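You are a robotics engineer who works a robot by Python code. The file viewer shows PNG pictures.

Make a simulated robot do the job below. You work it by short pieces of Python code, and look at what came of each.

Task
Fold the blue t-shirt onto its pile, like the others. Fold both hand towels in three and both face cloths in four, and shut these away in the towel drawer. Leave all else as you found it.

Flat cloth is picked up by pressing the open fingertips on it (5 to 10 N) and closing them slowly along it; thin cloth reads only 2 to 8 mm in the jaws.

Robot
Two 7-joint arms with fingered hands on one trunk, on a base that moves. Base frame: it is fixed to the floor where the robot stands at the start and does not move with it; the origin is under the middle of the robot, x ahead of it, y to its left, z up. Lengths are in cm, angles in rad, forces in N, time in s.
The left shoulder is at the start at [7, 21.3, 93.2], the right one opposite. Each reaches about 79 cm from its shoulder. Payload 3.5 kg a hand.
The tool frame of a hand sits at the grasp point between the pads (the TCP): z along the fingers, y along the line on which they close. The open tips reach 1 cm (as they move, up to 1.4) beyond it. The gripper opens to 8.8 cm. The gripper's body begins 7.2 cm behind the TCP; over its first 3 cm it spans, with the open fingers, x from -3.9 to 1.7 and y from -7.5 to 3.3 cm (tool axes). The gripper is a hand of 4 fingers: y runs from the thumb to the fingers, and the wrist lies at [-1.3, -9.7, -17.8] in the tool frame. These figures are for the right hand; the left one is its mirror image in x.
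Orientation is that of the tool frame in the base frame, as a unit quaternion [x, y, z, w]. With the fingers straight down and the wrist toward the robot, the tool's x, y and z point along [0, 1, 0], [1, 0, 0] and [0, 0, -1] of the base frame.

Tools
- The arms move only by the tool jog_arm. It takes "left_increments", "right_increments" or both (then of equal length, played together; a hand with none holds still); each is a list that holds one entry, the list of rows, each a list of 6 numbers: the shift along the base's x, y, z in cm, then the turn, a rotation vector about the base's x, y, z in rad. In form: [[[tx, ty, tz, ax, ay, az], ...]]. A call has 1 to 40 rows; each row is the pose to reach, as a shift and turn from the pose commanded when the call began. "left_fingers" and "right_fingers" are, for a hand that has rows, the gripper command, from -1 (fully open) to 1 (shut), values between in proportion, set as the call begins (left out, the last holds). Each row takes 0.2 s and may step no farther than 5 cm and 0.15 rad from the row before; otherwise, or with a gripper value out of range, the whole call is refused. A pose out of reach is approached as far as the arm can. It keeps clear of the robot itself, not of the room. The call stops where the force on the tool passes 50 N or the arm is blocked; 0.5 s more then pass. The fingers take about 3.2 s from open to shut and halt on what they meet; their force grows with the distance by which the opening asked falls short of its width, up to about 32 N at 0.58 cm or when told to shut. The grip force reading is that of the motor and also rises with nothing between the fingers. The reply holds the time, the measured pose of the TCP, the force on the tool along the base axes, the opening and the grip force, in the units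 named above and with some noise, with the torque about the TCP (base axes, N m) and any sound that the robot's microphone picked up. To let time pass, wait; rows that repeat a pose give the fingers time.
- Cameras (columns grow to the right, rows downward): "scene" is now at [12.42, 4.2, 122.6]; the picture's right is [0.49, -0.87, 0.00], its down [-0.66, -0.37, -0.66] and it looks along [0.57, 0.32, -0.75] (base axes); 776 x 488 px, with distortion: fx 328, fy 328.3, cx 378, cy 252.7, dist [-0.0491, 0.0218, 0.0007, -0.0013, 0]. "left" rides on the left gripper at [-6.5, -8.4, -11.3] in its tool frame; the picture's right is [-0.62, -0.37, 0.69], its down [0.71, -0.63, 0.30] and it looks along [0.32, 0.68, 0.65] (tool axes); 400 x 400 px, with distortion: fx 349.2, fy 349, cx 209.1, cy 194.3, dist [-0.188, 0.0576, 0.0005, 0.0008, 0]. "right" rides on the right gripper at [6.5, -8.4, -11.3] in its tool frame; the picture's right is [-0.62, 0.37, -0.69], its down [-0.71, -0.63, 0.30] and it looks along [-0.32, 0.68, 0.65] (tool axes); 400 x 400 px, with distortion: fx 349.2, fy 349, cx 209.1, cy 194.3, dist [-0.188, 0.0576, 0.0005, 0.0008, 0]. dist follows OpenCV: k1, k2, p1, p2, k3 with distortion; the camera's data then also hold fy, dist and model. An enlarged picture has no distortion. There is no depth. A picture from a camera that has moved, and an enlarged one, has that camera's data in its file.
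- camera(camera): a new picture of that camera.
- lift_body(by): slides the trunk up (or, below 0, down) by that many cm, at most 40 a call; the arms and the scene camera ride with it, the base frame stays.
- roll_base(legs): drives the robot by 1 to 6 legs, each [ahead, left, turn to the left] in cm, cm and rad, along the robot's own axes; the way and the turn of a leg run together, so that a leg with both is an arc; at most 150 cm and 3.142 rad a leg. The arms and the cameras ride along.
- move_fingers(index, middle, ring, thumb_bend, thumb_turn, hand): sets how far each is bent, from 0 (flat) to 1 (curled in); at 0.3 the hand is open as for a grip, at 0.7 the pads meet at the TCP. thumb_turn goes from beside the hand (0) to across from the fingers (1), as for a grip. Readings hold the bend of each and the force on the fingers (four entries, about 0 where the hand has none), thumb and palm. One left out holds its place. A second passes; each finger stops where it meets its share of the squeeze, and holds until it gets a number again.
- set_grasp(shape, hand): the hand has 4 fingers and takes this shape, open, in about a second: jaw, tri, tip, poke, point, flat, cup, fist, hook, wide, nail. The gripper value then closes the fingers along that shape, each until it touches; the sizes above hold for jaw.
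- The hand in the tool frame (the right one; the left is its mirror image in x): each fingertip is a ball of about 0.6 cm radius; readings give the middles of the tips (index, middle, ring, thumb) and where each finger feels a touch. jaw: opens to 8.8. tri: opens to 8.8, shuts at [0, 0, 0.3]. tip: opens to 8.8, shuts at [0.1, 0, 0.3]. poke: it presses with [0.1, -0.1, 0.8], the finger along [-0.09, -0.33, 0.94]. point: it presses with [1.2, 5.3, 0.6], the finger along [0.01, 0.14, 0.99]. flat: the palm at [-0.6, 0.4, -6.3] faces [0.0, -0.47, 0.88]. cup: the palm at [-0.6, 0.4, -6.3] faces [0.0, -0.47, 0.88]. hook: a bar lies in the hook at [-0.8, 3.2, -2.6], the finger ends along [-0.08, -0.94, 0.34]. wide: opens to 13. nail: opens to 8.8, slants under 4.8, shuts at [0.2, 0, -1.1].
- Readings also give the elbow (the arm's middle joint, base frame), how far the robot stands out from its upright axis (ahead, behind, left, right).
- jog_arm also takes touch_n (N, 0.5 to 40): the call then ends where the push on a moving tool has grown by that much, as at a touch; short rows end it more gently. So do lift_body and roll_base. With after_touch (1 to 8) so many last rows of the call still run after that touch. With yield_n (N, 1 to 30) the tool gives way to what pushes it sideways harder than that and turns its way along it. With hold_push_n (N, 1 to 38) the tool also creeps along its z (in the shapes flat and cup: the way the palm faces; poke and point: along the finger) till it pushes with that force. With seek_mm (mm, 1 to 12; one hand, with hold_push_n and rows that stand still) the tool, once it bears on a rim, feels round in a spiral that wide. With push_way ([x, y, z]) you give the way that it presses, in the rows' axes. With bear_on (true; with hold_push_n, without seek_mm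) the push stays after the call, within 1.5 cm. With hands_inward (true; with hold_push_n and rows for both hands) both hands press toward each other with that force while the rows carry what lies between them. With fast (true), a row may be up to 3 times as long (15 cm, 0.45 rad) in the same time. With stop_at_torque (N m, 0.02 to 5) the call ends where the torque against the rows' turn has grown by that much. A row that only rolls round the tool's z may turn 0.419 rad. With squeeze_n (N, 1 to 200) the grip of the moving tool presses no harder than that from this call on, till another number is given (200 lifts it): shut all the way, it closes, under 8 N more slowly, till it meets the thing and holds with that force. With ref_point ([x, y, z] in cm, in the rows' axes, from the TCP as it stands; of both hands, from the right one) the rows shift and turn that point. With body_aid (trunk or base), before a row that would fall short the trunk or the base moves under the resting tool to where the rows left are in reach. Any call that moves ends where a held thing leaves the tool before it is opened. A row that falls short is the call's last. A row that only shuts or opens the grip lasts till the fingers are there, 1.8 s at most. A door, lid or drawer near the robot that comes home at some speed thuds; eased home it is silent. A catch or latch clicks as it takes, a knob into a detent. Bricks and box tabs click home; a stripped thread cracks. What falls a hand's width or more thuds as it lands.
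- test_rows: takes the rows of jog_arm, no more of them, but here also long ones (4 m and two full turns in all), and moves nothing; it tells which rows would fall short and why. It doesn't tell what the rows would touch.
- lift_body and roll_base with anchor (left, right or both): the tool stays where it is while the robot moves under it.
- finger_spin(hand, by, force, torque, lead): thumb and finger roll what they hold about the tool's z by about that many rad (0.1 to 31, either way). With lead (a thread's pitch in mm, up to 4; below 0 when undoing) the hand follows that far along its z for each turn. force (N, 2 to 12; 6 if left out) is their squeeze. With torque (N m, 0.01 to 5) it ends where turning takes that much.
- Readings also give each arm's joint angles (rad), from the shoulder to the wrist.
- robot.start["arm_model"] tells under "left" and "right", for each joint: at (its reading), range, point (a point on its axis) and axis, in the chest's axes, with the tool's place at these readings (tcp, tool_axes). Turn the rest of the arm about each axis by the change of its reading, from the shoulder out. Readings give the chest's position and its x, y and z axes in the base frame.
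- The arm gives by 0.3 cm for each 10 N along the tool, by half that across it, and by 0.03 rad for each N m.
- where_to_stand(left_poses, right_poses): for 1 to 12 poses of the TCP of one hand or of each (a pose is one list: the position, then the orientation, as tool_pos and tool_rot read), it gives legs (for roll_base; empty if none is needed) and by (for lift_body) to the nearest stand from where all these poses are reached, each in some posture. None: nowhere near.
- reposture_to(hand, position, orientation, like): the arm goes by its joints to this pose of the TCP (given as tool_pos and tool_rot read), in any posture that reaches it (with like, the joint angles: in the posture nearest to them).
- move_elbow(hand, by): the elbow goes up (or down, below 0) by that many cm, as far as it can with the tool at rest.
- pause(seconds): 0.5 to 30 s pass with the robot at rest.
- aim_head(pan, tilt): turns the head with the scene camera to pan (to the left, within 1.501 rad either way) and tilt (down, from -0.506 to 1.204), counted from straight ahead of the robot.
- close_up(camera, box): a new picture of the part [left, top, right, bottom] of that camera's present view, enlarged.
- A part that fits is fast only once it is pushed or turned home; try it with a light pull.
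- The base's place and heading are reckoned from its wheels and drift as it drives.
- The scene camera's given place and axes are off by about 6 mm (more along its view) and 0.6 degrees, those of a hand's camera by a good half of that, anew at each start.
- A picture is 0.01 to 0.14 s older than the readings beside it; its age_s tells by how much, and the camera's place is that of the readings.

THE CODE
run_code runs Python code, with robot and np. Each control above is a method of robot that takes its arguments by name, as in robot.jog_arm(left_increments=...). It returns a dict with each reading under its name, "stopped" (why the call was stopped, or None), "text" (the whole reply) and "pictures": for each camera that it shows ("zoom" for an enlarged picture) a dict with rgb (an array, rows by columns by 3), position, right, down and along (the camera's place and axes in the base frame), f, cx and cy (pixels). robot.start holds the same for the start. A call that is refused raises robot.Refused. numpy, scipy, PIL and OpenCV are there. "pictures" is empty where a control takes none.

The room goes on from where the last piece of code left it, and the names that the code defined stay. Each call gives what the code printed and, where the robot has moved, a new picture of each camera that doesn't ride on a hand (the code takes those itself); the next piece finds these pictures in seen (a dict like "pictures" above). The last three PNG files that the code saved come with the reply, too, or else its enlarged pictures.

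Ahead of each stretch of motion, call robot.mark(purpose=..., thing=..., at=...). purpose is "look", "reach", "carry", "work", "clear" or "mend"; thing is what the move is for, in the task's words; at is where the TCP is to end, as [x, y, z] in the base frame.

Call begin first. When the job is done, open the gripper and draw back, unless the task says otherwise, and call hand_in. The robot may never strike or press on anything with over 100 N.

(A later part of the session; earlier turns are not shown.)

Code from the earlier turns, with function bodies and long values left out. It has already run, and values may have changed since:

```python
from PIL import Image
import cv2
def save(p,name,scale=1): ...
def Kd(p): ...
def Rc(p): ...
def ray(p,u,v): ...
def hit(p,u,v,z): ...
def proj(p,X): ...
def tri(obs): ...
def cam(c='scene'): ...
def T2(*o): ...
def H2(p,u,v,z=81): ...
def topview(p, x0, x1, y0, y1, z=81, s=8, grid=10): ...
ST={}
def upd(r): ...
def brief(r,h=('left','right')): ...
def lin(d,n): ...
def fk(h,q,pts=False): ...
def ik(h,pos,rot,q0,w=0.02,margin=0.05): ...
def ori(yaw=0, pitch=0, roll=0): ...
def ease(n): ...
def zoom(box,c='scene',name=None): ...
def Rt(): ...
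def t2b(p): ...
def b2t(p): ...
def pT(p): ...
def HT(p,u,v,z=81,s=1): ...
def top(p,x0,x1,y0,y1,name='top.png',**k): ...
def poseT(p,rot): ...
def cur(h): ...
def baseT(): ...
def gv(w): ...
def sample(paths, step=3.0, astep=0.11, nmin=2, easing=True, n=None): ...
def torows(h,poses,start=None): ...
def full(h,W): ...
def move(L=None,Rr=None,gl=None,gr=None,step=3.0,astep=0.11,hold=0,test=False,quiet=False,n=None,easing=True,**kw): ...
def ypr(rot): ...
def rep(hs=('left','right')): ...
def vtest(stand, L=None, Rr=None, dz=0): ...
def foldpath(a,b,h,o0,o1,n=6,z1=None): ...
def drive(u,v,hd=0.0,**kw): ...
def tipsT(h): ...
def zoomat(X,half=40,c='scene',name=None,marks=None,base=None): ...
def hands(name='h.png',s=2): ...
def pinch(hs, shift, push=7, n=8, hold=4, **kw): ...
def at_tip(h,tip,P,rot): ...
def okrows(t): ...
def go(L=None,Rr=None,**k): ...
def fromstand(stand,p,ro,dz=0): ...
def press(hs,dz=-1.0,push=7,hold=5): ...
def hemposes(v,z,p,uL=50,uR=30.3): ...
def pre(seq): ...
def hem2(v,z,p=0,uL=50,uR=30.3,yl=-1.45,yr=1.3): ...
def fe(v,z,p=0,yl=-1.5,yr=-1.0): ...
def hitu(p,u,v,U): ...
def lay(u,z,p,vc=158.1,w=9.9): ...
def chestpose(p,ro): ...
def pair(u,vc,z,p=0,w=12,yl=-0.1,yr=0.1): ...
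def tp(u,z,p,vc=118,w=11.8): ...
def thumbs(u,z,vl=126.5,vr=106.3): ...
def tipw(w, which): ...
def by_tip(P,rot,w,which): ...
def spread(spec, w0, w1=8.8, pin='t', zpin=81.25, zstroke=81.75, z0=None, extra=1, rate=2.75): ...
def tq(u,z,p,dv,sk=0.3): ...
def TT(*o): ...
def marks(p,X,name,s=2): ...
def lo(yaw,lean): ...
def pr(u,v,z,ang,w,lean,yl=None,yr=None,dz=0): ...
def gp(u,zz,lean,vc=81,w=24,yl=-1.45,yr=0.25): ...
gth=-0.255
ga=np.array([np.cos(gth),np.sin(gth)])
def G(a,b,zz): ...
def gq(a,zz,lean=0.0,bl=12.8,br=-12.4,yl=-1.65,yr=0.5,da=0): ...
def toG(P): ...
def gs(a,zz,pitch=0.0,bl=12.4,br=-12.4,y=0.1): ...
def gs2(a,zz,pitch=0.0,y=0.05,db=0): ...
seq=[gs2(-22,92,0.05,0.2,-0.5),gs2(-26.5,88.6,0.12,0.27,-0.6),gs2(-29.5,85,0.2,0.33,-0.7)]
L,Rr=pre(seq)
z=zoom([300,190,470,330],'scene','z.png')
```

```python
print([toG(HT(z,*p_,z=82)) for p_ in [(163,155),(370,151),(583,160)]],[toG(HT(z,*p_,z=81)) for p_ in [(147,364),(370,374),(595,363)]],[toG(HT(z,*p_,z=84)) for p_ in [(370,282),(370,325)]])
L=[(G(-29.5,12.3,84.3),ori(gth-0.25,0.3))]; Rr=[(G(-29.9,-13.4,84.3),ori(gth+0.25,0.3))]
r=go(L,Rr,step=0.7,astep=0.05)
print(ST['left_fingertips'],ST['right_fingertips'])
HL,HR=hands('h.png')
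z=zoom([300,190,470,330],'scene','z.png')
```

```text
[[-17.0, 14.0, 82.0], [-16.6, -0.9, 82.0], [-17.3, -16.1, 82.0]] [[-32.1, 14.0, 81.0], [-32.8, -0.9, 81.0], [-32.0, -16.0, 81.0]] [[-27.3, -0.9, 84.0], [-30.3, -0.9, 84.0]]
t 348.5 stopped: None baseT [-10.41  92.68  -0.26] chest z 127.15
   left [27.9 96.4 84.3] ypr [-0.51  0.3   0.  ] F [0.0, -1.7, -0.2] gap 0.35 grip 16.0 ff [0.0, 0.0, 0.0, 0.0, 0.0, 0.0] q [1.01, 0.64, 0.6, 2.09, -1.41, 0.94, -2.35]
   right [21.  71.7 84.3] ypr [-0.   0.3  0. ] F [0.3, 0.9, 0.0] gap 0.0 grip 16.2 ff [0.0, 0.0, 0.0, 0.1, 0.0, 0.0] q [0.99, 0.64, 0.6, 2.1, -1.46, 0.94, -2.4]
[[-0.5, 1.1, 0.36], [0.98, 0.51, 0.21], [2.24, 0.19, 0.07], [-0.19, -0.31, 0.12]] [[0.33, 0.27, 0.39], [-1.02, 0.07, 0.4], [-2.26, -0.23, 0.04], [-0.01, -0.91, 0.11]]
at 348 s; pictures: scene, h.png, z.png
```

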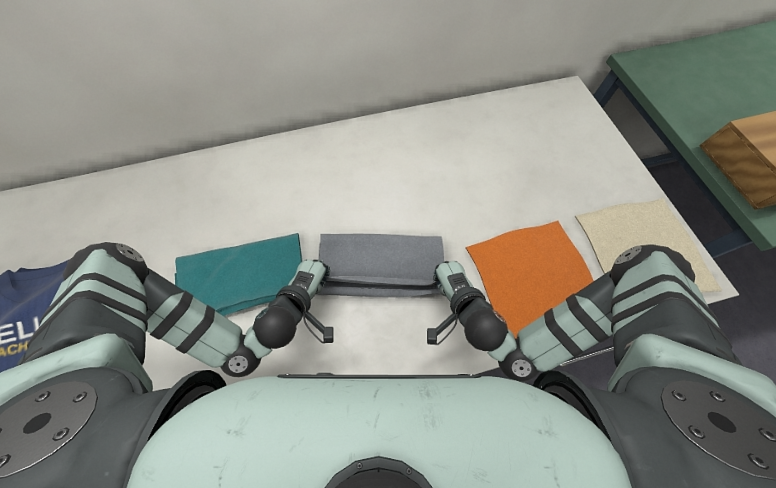

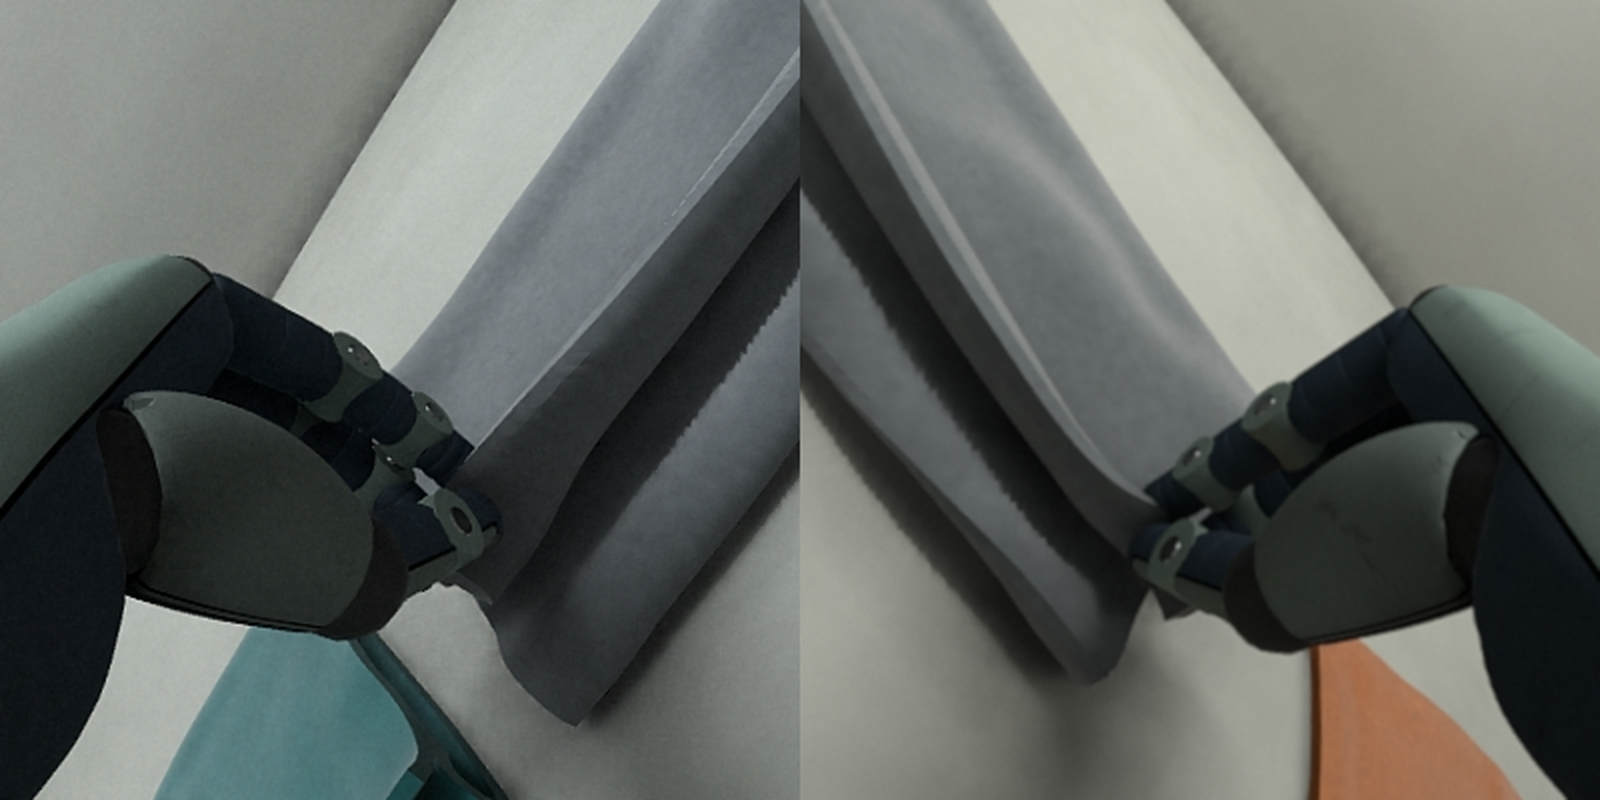

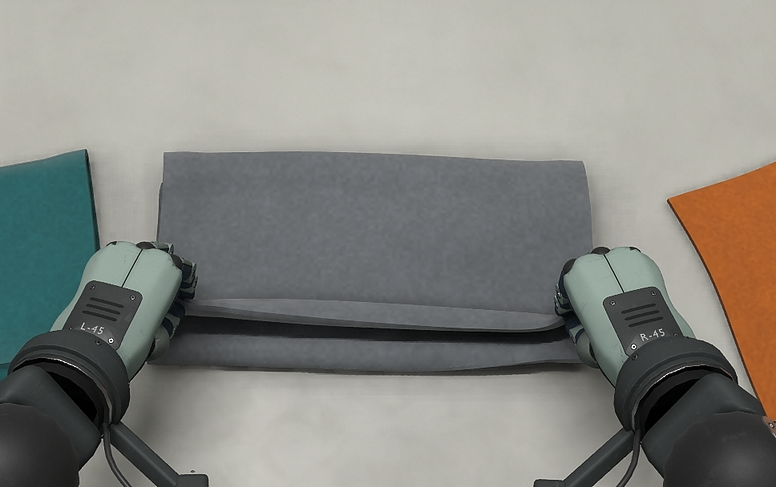

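```python
def gs3(a,zz,pitch,y): return (G(a,12.2,zz),ori(gth-y,pitch)),(G(a-0.4,-13.3,zz),ori(gth+y,pitch))
seq=[gs3(-30.3,84.2,0.28,0.27),gs3(-32.5,84.1,0.2,0.33),gs3(-35,84.2,0.12,0.42),gs3(-36,85.5,0.08,0.48),gs3(-35,90,0.05,0.55)]
L,Rr=pre(seq)
t=move(L,Rr,test=True,step=1.2,n=12)
if okrows(t):
    robot.mark(purpose='clear',thing='grey hand towel',at=list(t2b(L[-1][0])))
    r=move(L,Rr,gl=gv(3.0),gr=gv(3.0),step=1.2,n=12)
    HL,HR=hands('h.png')
    z=zoom([300,190,470,330],'scene','z.png')
```

```text
12 rows: ['every row is in reach']
t 351.9 stopped: None baseT [-10.41  92.68  -0.26] chest z 127.15
   left [22.6 97.7 90. ] ypr [-0.8   0.05 -0.  ] F [-0.2, -0.1, 0.0] gap 3.02 grip 0.0 ff [0.0, 0.1, 0.0, 0.0, 0.1, 0.0] q [1.57, 0.8, 0.4, 2.46, -0.53, 0.98, -1.81]
   right [15.7 73.2 90. ] ypr [ 0.29  0.05 -0.  ] F [0.3, -0.1, -0.1] gap 3.09 grip 0.0 ff [0.0, 0.0, 0.1, 0.0, 0.1, 0.0] q [1.47, 0.86, 0.46, 2.48, -0.59, 0.99, -1.96]
at 352 s; pictures: scene, h.png, z.png
```

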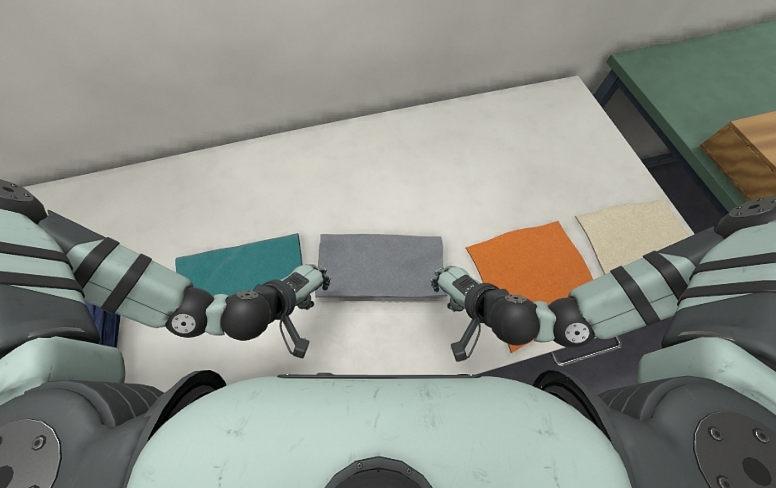

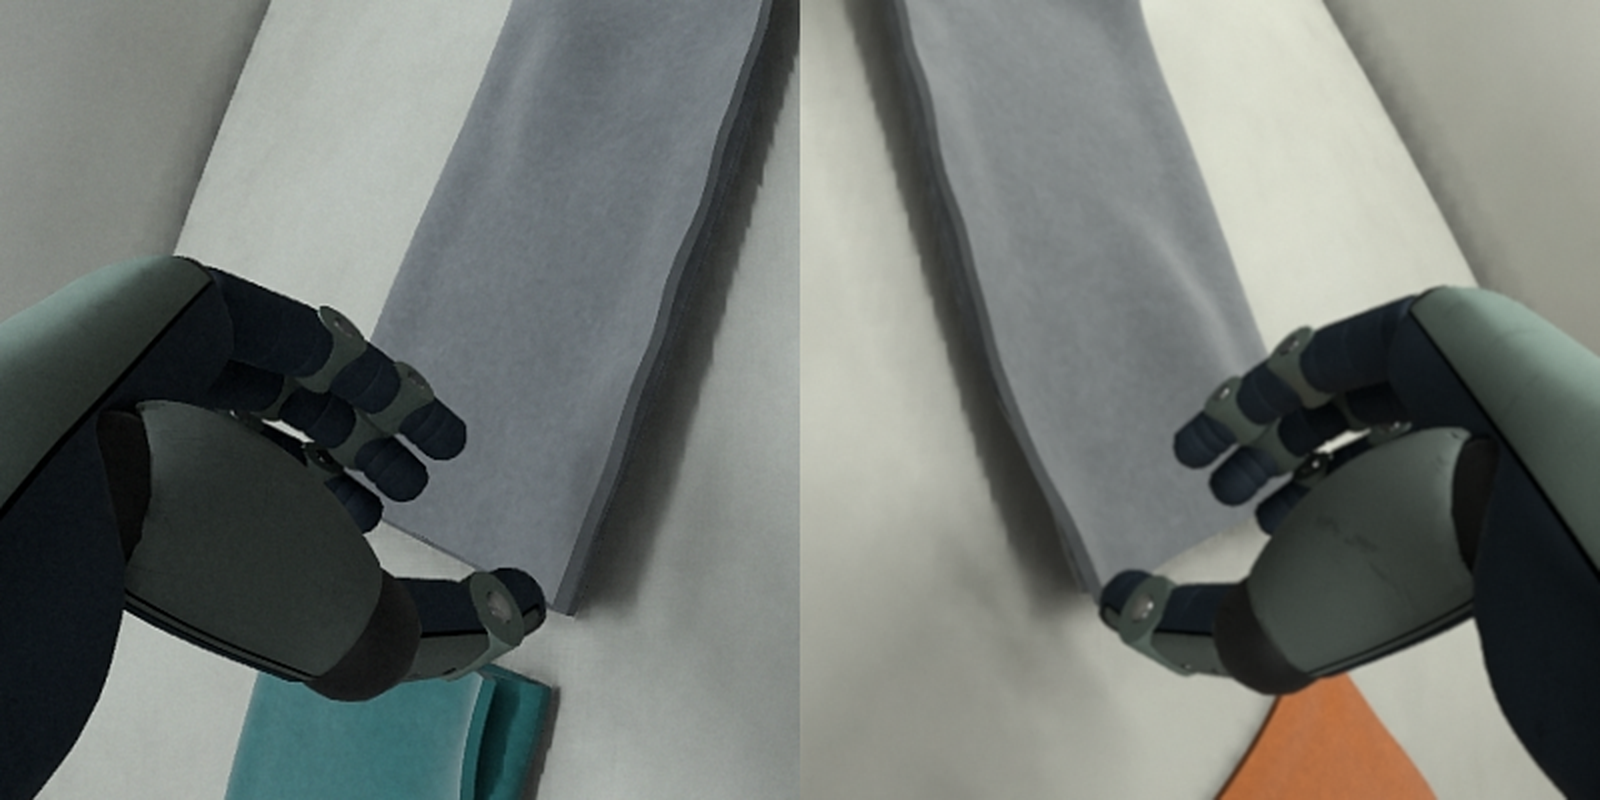

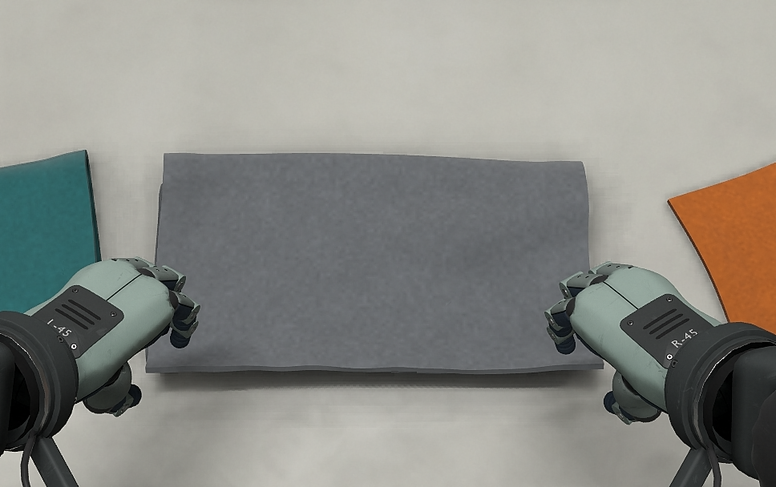

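```python
print([ (k,ST[k]) for k in ST if 'stand' in k or 'out' in k])
robot.mark(purpose='reach',thing='orange face cloth',at=list(t2b([27.5,58,85])))
r=drive(-36.5,47.5,0.0)
S=cam('scene'); save(S,'s.png',1.5)
im=top(S,-10,45,-5,70,s=12,z=80.3,grid=5)
```

```text
[('stands out', [36.0, 26.0, 49.0, 50.0]), ("left joints allow a turn about the tool's z of", [2.793, -0.175]), ("right joints allow a turn about the tool's z of", [0.0, -2.793]), ('left hand out of reach, approached as far as the arm can', 'row 10 (row 10: the arm is stretched; short by 0.4 cm and 0.0 rad)')]
t 355.1 stopped: None baseT [-36.72  46.73  -0.  ] chest z 127.17
   left [-6.1 59.7 90. ] ypr [-0.55  0.05 -0.  ] F [-0.1, 0.0, 0.0] gap 3.02 grip 0.0 ff [0.1, 0.0, 0.1, 0.0, 0.0, 0.0] q [1.56, 0.8, 0.4, 2.46, -0.53, 0.98, -1.81]
   right [-6.7 34.2 90. ] ypr [ 0.54  0.05 -0.  ] F [0.2, 0.4, 0.1] gap 3.09 grip 0.2 ff [0.0, 0.0, 0.0, 0.0, 0.0, 0.1] q [1.48, 0.86, 0.46, 2.48, -0.58, 1.0, -1.93]
at 355 s; pictures: scene, s.png, top.png
```

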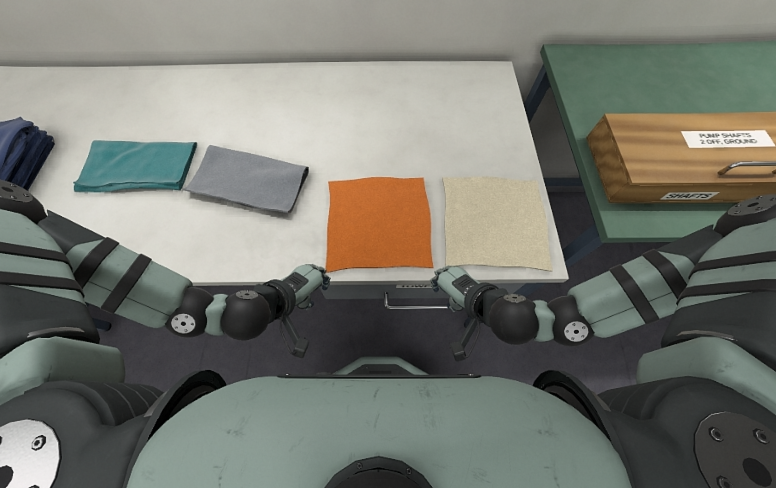

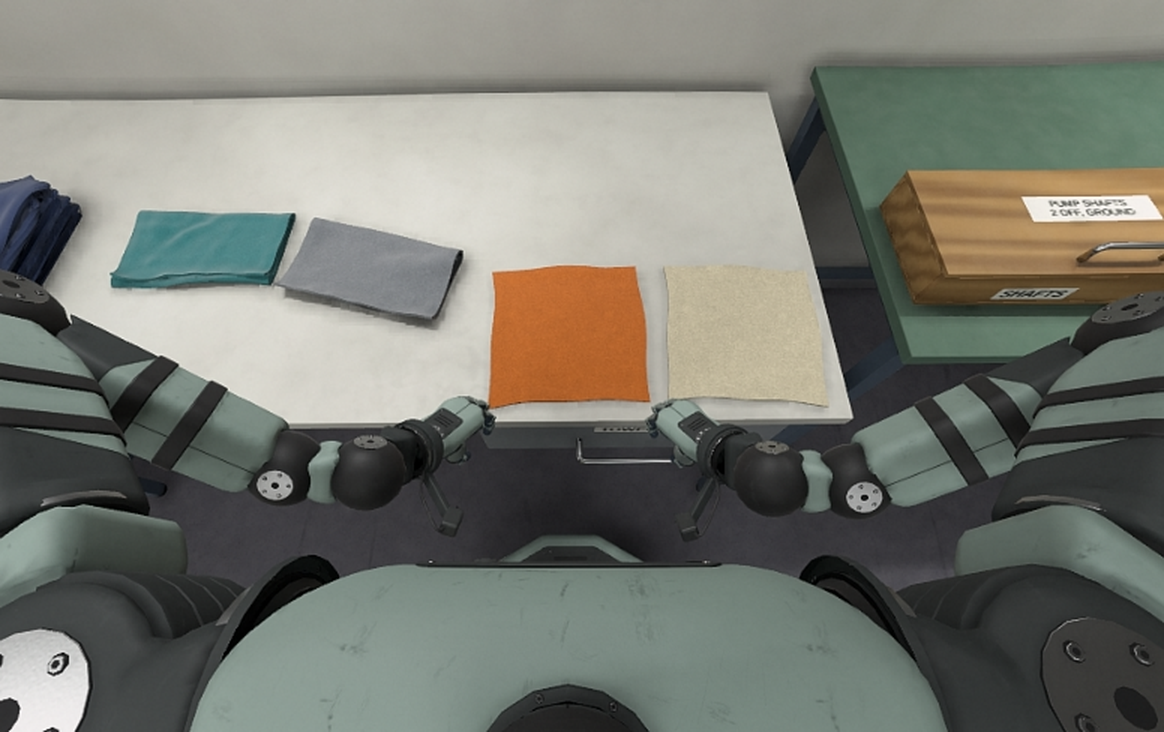

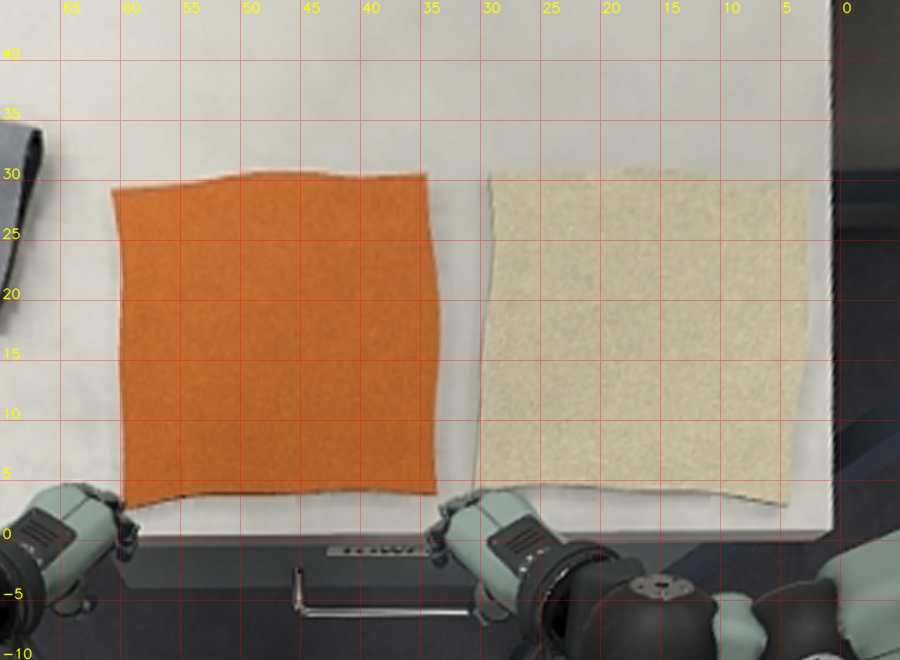

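```python
L=[([8,59,90.5],ori(-0.4,0.03)),([22,58.5,87.5],ori(-0.15,-0.03)),([28.0,58.3,84.2],ori(-0.05,-0.07))]
Rr=[([8,35.5,90.5],ori(0.4,0.03)),([23,36.6,87.5],ori(0.15,-0.03)),([28.9,36.9,84.2],ori(0.05,-0.07))]
print(vtest(tuple(baseT()),L+[([28.2,58.3,81],ori(-0.05,-0.07))],Rr+[([29.2,36.9,81],ori(0.05,-0.07))]))
t=move(L,Rr,test=True,step=3.2)
```

```text
['every row is in reach']
14 rows: ['every row is in reach']
at 355 s; pictures: scene
```

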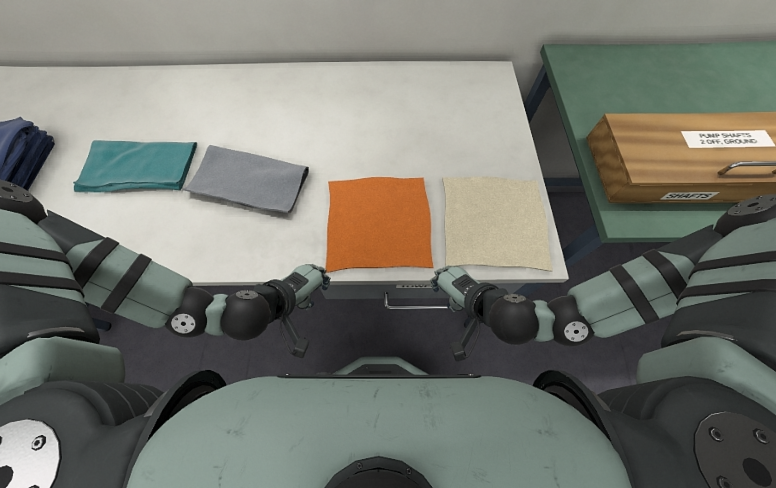

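```python
r=move(L,Rr,gl=gv(2.5),gr=gv(2.5),step=3.2)
HL,HR=hands('h.png')
print(tipsT('left').round(1),tipsT('right').round(1))
def edgepts(p,mask,zz=80.4,step=12):
    m=mask.astype(np.uint8); m=cv2.morphologyEx(m,cv2.MORPH_OPEN,np.ones((3,3),np.uint8))
    cs,_=cv2.findContours(m,cv2.RETR_EXTERNAL,cv2.CHAIN_APPROX_NONE); c=max(cs,key=cv2.contourArea)[:,0]
    return c
def htop(p,c,half=7,zz=80.4,s=40,name=None):
    im=topview(pT(p),c[0]-half,c[0]+half,c[1]-half,c[1]+half,s=s,z=zz,grid=1)
    return im
def tops(cl,cr,zz=80.4,half=6,name='t2.png'):
    ims=[]
    for h,p,c in(('left',HL,cl),('right',HR,cr)):
        if c is None: continue
        c=np.round(c); im=np.ascontiguousarray(htop(p,c,half,zz,s=50))
        for t in tipsT(h): cv2.circle(im,(int((c[1]+half-t[1])*50),int((c[0]+half-t[0])*50)),30,(0,255,255),1)
        ims.append(im)
    Image.fromarray(np.hstack(ims)).save(name)
tops(cur('left')[0][:2],cur('right')[0][:2])
```

```text
t 358.9 stopped: None baseT [-36.72  46.72  -0.  ] chest z 127.17
   left [28.  58.2 84.1] ypr [-0.06 -0.07 -0.  ] F [0.1, -0.1, 0.2] gap 2.56 grip 0.1 ff [0.0, 0.0, 0.0, 0.1, 0.1, 0.1] q [1.48, 0.08, 0.69, 0.86, 0.45, 0.04, -0.53]
   right [28.9 36.8 84.1] ypr [ 0.05 -0.06 -0.  ] F [0.2, 0.2, 0.1] gap 2.51 grip 0.0 ff [0.0, 0.0, 0.1, 0.0, 0.1, 0.0] q [1.43, 0.02, 0.73, 0.73, 0.49, 0.01, -0.57]
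[[29.8 57.5 83.7]
 [30.  58.9 83.7]
 [30.  60.4 84. ]
 [26.1 58.3 84.1]] [[30.8 37.3 83.6]
 [30.9 36.  83.7]
 [30.9 34.5 84. ]
 [27.  36.7 84. ]]
at 359 s; pictures: scene, h.png, t2.png
```

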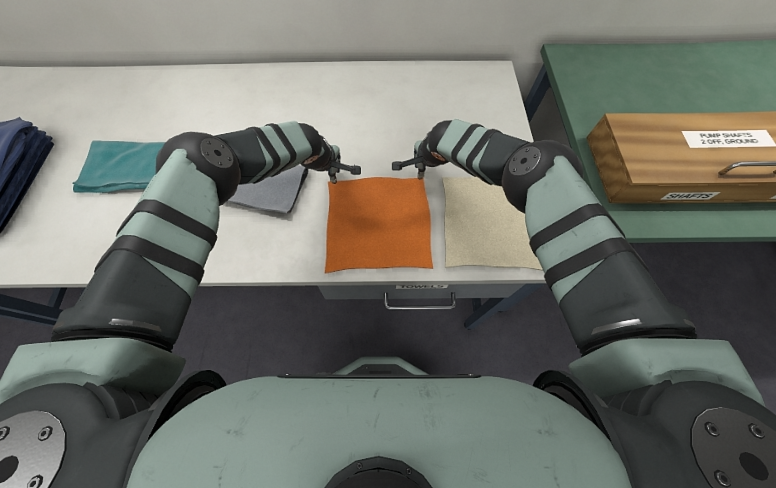

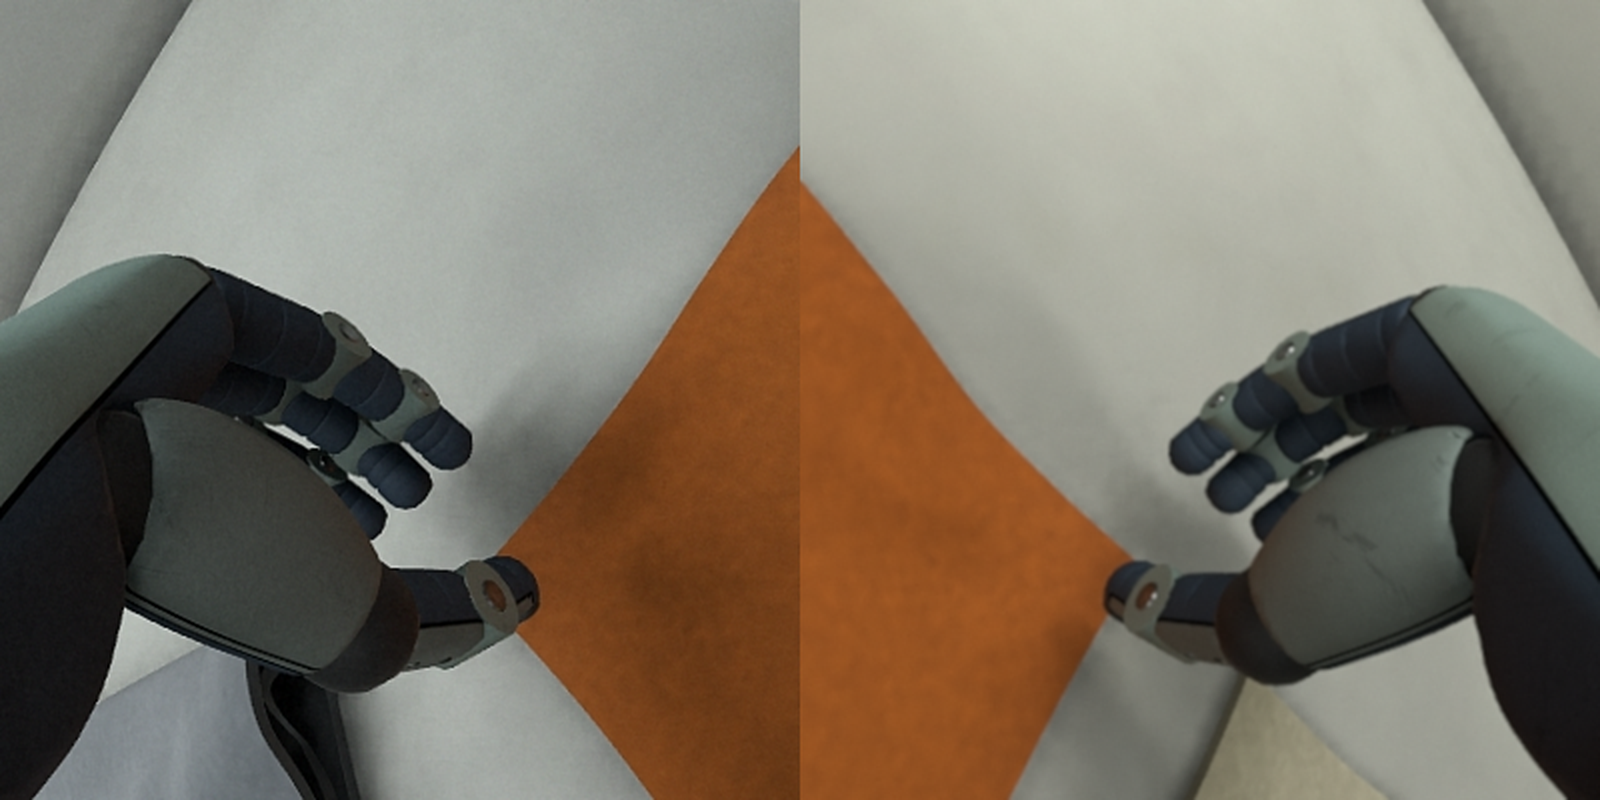

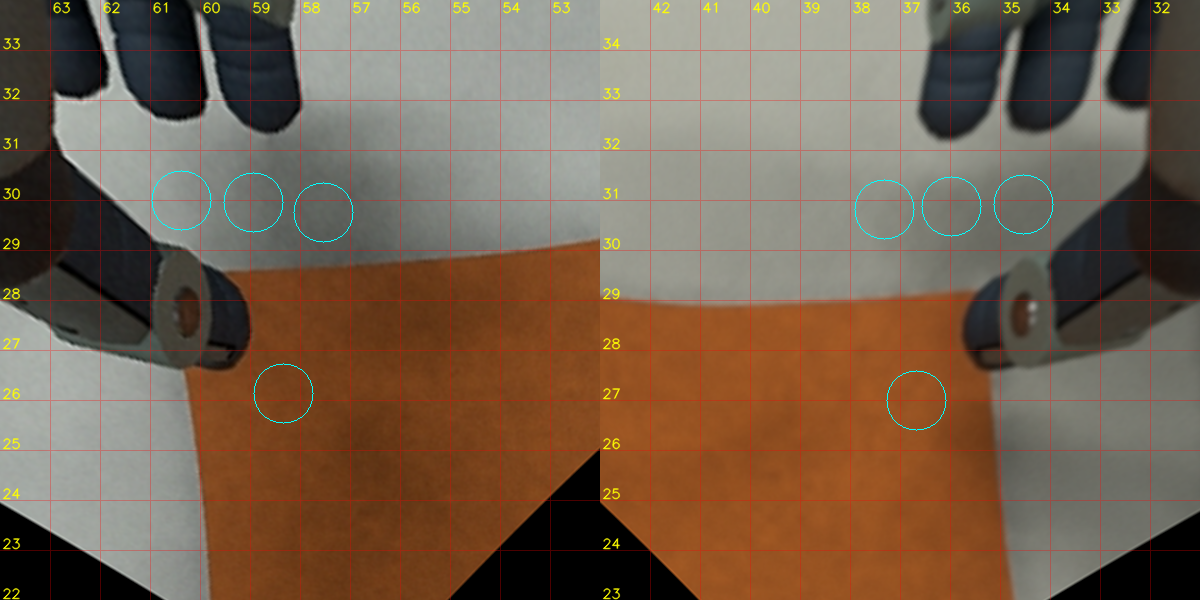

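```python
robot.mark(purpose='reach',thing='orange face cloth, far corners',at=list(t2b([27.8,58,81.2])))
r=go([([27.8,58.0,82.1],ori(-0.03,-0.07))],[([28.1,37.5,82.1],ori(0.0,-0.07))],step=1.2)
press(['left','right'],dz=-0.7,push=7,hold=4)
print(tipsT('left').round(1),tipsT('right').round(1))
HL0,HR0=hands('h1.png')
pinch(['left','right'],{'left':(-0.5,0),'right':(-0.5,0)},push=6.5,n=5,hold=5,squeeze_n=16)
print(ST['left_fingertips'],ST['right_fingertips'])
HL,HR=hands('h.png')
```

```text
t 360.5 stopped: None baseT [-36.72  46.72  -0.  ] chest z 127.17
   left [27.8 58.  82.2] ypr [-0.03 -0.07  0.01] F [0.0, -0.1, 0.0] gap 2.56 grip 0.0 ff [0.0, 0.1, 0.1, 0.0, 0.0, 0.0] q [1.41, 0.04, 0.68, 0.78, 0.45, 0.05, -0.52]
   right [28.  37.5 82.2] ypr [ 0.01 -0.08 -0.  ] F [0.1, 0.2, 0.1] gap 2.51 grip 0.0 ff [0.0, 0.1, 0.0, 0.1, 0.0, 0.0] q [1.37, -0.02, 0.73, 0.67, 0.51, 0.02, -0.54]
t 362.0 stopped: None baseT [-36.73  46.72  -0.  ] chest z 127.18
   left [27.9 58.  81.2] ypr [-0.03 -0.06  0.  ] F [-0.3, 0.5, 7.8] gap 2.59 grip 0.0 ff [6.2, 0.1, 0.0, 0.0, 0.0, 0.0] q [1.36, 0.01, 0.66, 0.7, 0.43, 0.02, -0.52]
   right [28.1 37.5 81. ] ypr [ 0.   -0.07  0.  ] F [-0.5, 0.5, 8.2] gap 2.59 grip 0.1 ff [4.4, 0.5, 0.1, 0.0, 0.0, 0.0] q [1.3, -0.06, 0.7, 0.54, 0.48, -0.03, -0.55]
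  >> left_mean force: [0.17, 0.36, 7.04]
  >> left_touch: [[-0.77, 1.88, 0.99], -, -, -]
  >> right_mean force: [-0.06, 0.45, 7.37]
  >> right_touch: [[0.82, 1.78, 0.88], [-0.63, 1.64, 1.03], -, -]
[[29.6 57.4 80.9]
 [29.8 58.9 80.9]
 [29.8 60.3 81.1]
 [25.8 58.1 81.1]] [[29.9 38.  80.5]
 [30.  36.6 80.6]
 [30.  35.2 80.9]
 [26.1 37.5 80.8]]
t 364.5 stopped: None baseT [-36.73  46.72  -0.  ] chest z 127.16
   left [27.3 57.9 81.3] ypr [-0.02 -0.06  0.  ] F [0.2, 0.2, 6.6] gap 0.0 grip 16.2 ff [0.1, 0.0, 0.0, 0.1, 0.1, 0.2] q [1.39, 0.03, 0.67, 0.77, 0.44, 0.06, -0.51]
   right [27.5 37.6 81.1] ypr [ 0.01 -0.07  0.  ] F [-0.6, 2.1, 6.2] gap 0.0 grip 16.2 ff [0.0, 0.3, 0.0, 0.0, 0.1, 0.0] q [1.34, -0.03, 0.72, 0.65, 0.48, 0.03, -0.54]
  >> left_mean force: [0.66, -0.31, 6.43]
  >> right_mean force: [0.21, 1.18, 6.46]
  >> right_touch: [-, [-0.9, 0.34, 1.08], -, -]
[[-0.42, 0.2, 0.36], [0.94, 0.3, 0.44], [2.3, -0.04, -0.02], [0.02, -1.0, 0.35]] [[0.39, 0.39, 0.4], [-1.16, 0.29, 0.42], [-2.43, -0.29, 0.04], [-0.19, -0.93, 0.26]]
at 365 s; pictures: scene, h1.png, h.png
```

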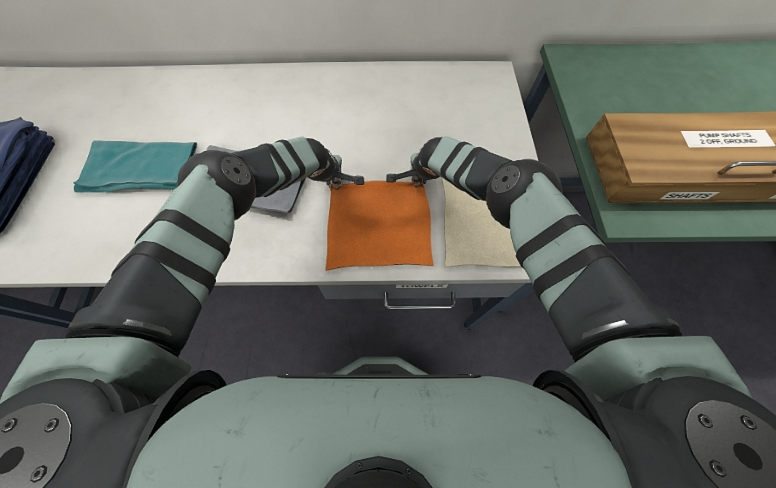

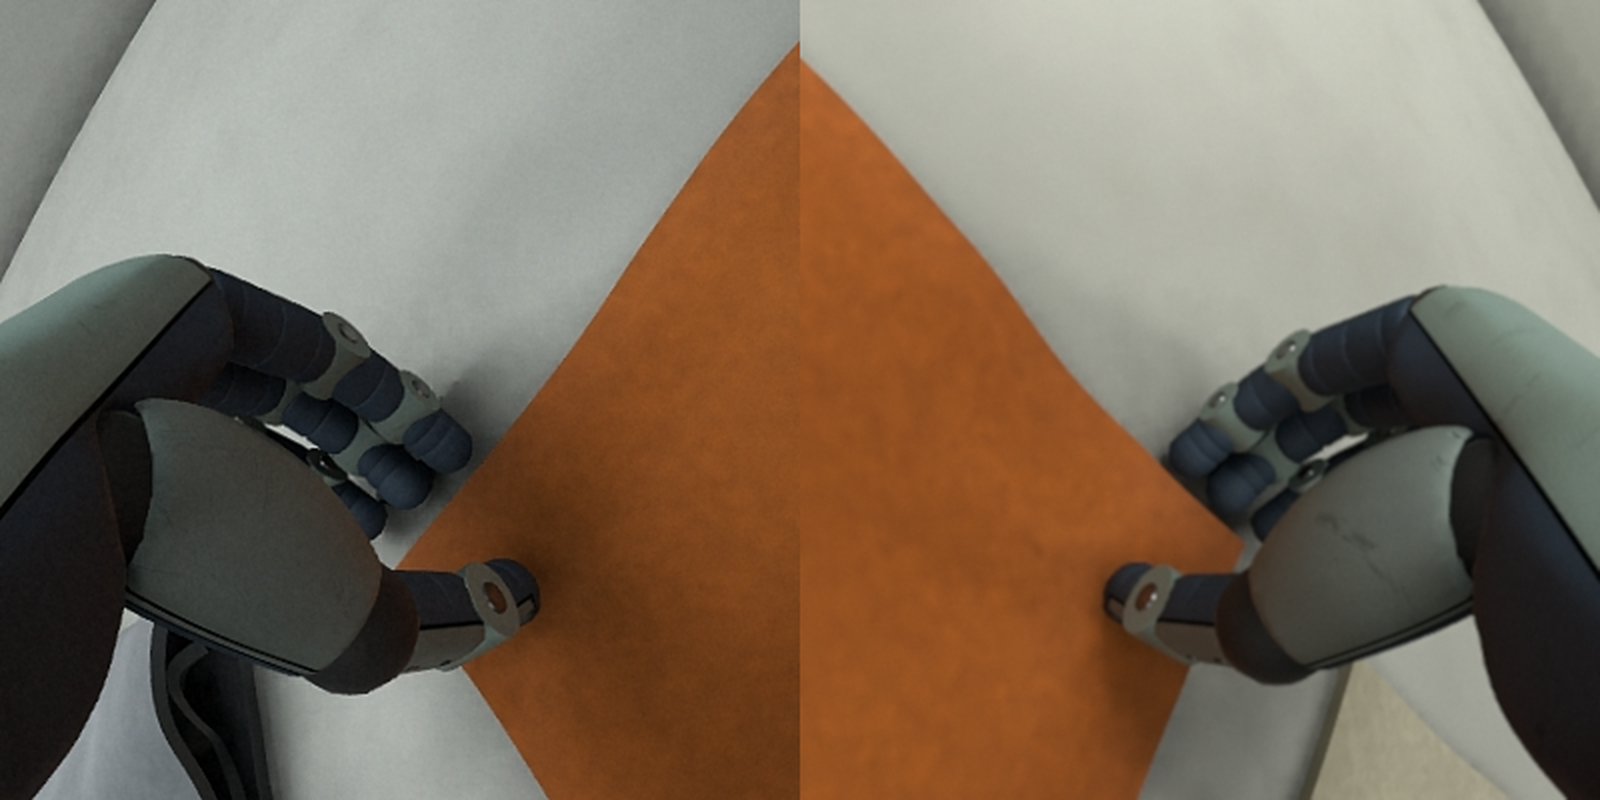

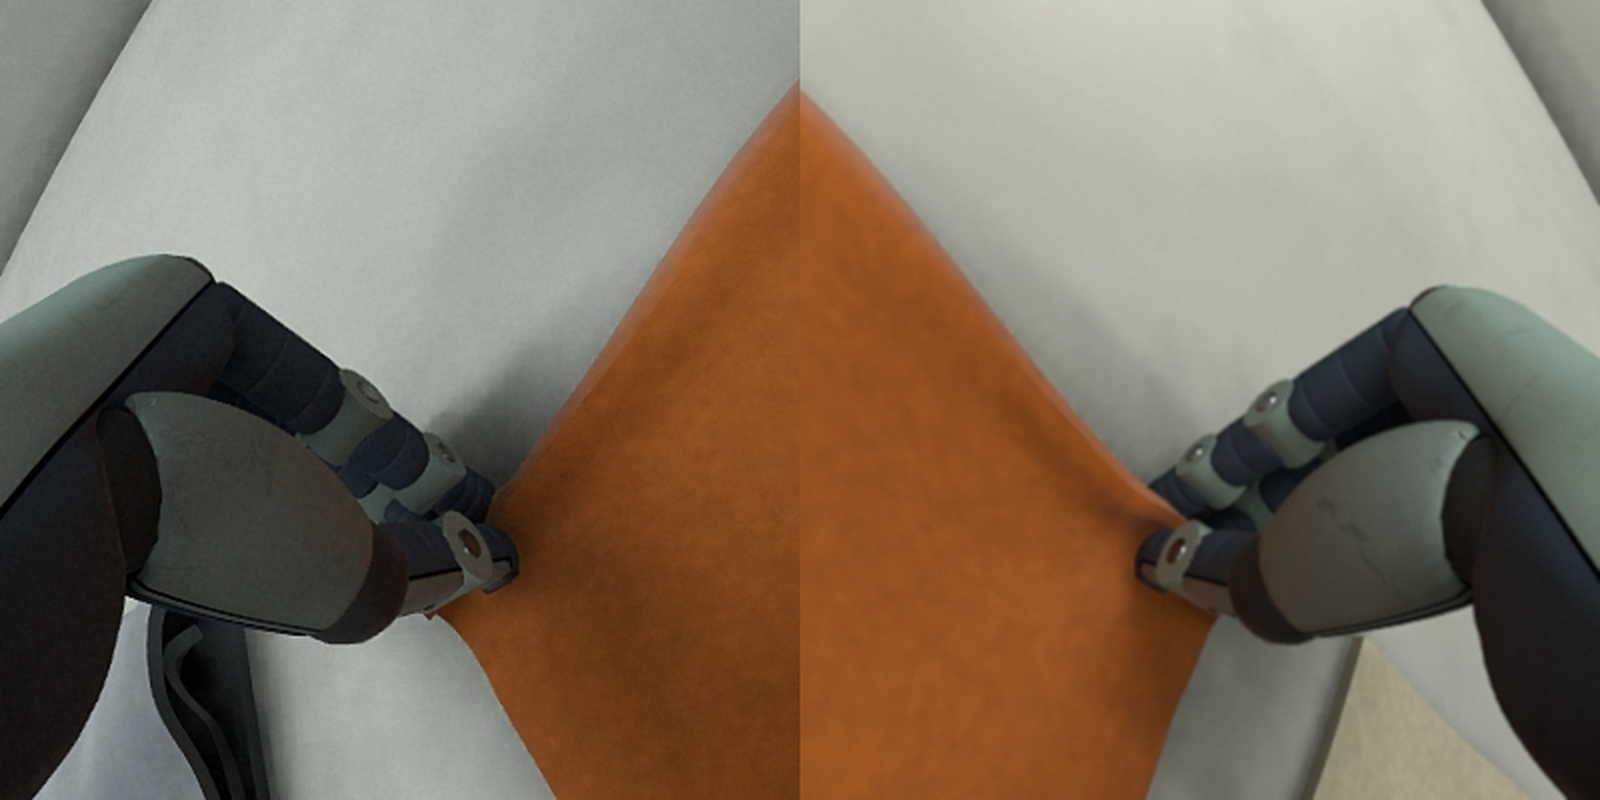

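```python
def oq(u,zz,pitch,y,dv=0,w=0): return ([u,57.9+dv+w,zz],ori(-y,pitch)),([u+0.3,37.6+dv-w,zz],ori(y,pitch))
seq=[oq(26.2,84.2,-0.05,0.02),oq(23,88,0.0,0.04,-0.1),oq(18.5,90.3,0.08,0.08,-0.3),oq(14,90.3,0.16,0.12,-0.5),oq(10,88,0.25,0.16,-0.7),oq(7.5,85,0.32,0.2,-0.8,0.2)]
L,Rr=pre(seq)
robot.mark(purpose='work',thing='orange face cloth, first fold',at=list(t2b(L[-1][0])))
r=go(L,Rr,step=1.9)
print(ST['left_fingertips'],ST['right_fingertips'])
HL,HR=hands('h.png')
z=zoom([305,200,455,300],'scene','z.png')
```

```text
t 369.1 stopped: None baseT [-36.72  46.72  -0.  ] chest z 127.05
   left [ 7.4 57.4 84.5] ypr [-0.2   0.32  0.  ] F [0.0, -1.5, 0.0] gap 0.0 grip 16.1 ff [0.1, 0.1, 0.0, 0.0, 0.0, 0.1] q [1.64, 0.03, 0.19, 1.98, -0.2, 1.27, -0.47]
   right [ 7.8 36.5 84.6] ypr [ 0.2   0.31 -0.  ] F [0.2, 1.2, 0.0] gap 0.0 grip 15.9 ff [0.0, 0.1, 0.0, 0.0, 0.0, 0.1] q [1.64, 0.05, 0.22, 1.97, -0.18, 1.25, -0.49]
[[-0.65, 0.36, 0.41], [0.94, 0.3, 0.44], [2.3, -0.04, -0.02], [-0.2, -0.76, 0.32]] [[0.41, 0.44, 0.42], [-1.15, 0.39, 0.46], [-2.43, -0.29, 0.04], [-0.23, -0.75, 0.23]]
at 369 s; pictures: scene, h.png, z.png
```

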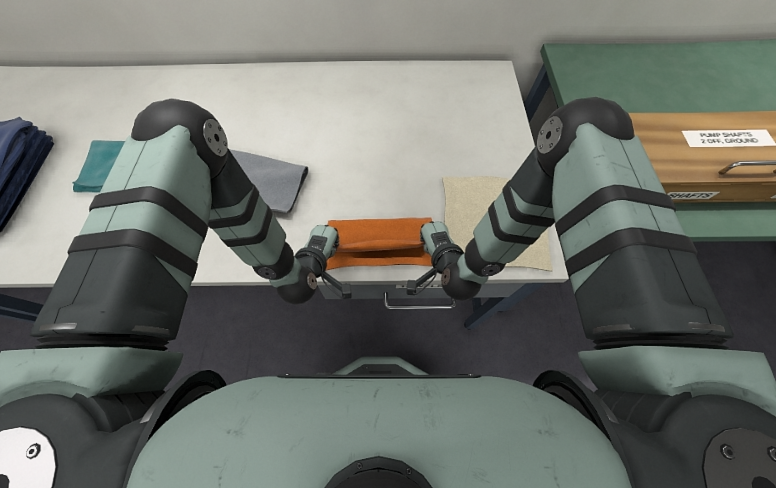

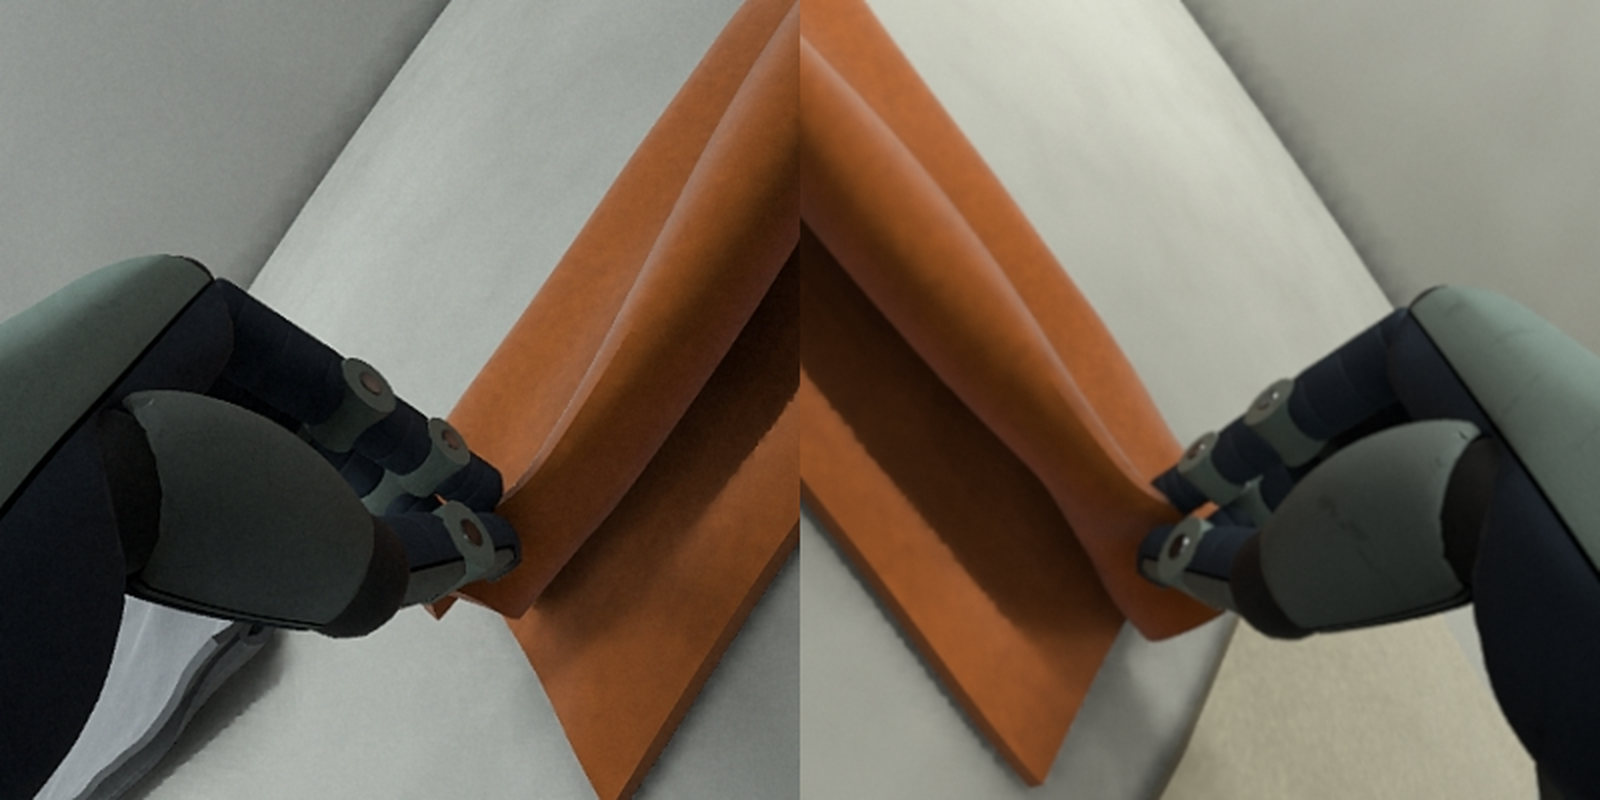

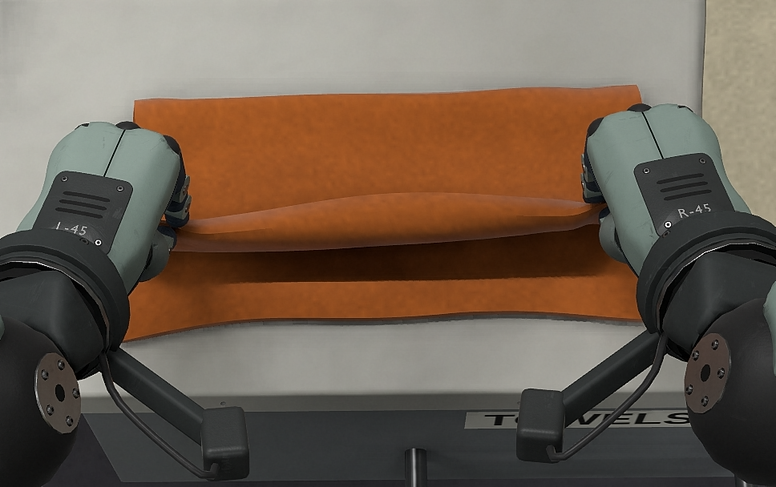

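```python
print('fold',[HT(z,*p,81).tolist() for p in [(135,100),(390,93),(637,85)]])
print('near',[HT(z,*p,80.2).tolist() for p in [(130,341),(250,322),(390,321),(630,321)]])
print('hem',[HT(z,*p,84).tolist() for p in [(390,193),(390,247)]])
print('L',HT(HL,612,805,80.3,2),HT(HL,560,700,80.4,2),HT(HL,470,385,81.2,2),'R',HT(HR,240,786,80.1,2),HT(HR,320,630,80.4,2),HT(HR,370,430,81.2,2))
```

```text
fold [[16.4, 59.6, 81.0], [16.8, 46.2, 81.0], [17.3, 33.1, 81.0]]
near [[3.1, 59.2, 80.2], [4.2, 53.2, 80.2], [4.2, 46.2, 80.2], [4.2, 34.2, 80.2]]
hem [[9.5, 46.2, 84.0], [6.5, 46.3, 84.0]]
L [ 2.5 59.6 80.3] [ 5.3 59.4 80.4] [16.6 55.8 81.2] R [ 3.6 34.  80.1] [ 8.3 34.4 80.4] [15.4 36.9 81.2]
at 369 s; pictures: none, as the robot has not moved
```

```python
L=[([6.0,57.3,83.3],ori(-0.15,0.42))]; Rr=[([6.4,36.1,83.3],ori(0.15,0.42))]
r=go(L,Rr,step=0.8,astep=0.05)
z0=zoom([305,200,455,300],'scene','z0.png')
def oq2(u,zz,pitch,y): return ([u,57.3,zz],ori(-y,pitch)),([u+0.4,36.1,zz],ori(y,pitch))
seq=[oq2(5.3,83.2,0.38,0.17),oq2(3.2,83.0,0.28,0.22),oq2(0.8,83.0,0.18,0.3),oq2(0,84.5,0.12,0.36),oq2(1.5,89,0.05,0.5)]
L,Rr=pre(seq)
t=move(L,Rr,test=True,step=1.2,n=12)
HL,HR=hands('h.png')
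```

```text
t 370.3 stopped: None baseT [-36.72  46.72  -0.  ] chest z 127.05
   left [ 5.9 57.3 83.3] ypr [-0.15  0.42  0.  ] F [-0.1, -1.9, -0.1] gap 0.0 grip 15.9 ff [0.1, 0.0, 0.1, 0.1, 0.0, 0.1] q [1.53, -0.05, 0.14, 1.95, -0.26, 1.48, -0.43]
   right [ 6.4 36.1 83.3] ypr [0.15 0.43 0.01] F [0.1, 2.1, -0.1] gap 0.0 grip 15.9 ff [0.1, 0.1, 0.0, 0.0, 0.1, 0.1] q [1.53, -0.07, 0.11, 1.94, -0.28, 1.47, -0.42]
12 rows: ['every row is in reach']
at 370 s; pictures: scene, z0.png, h.png
```

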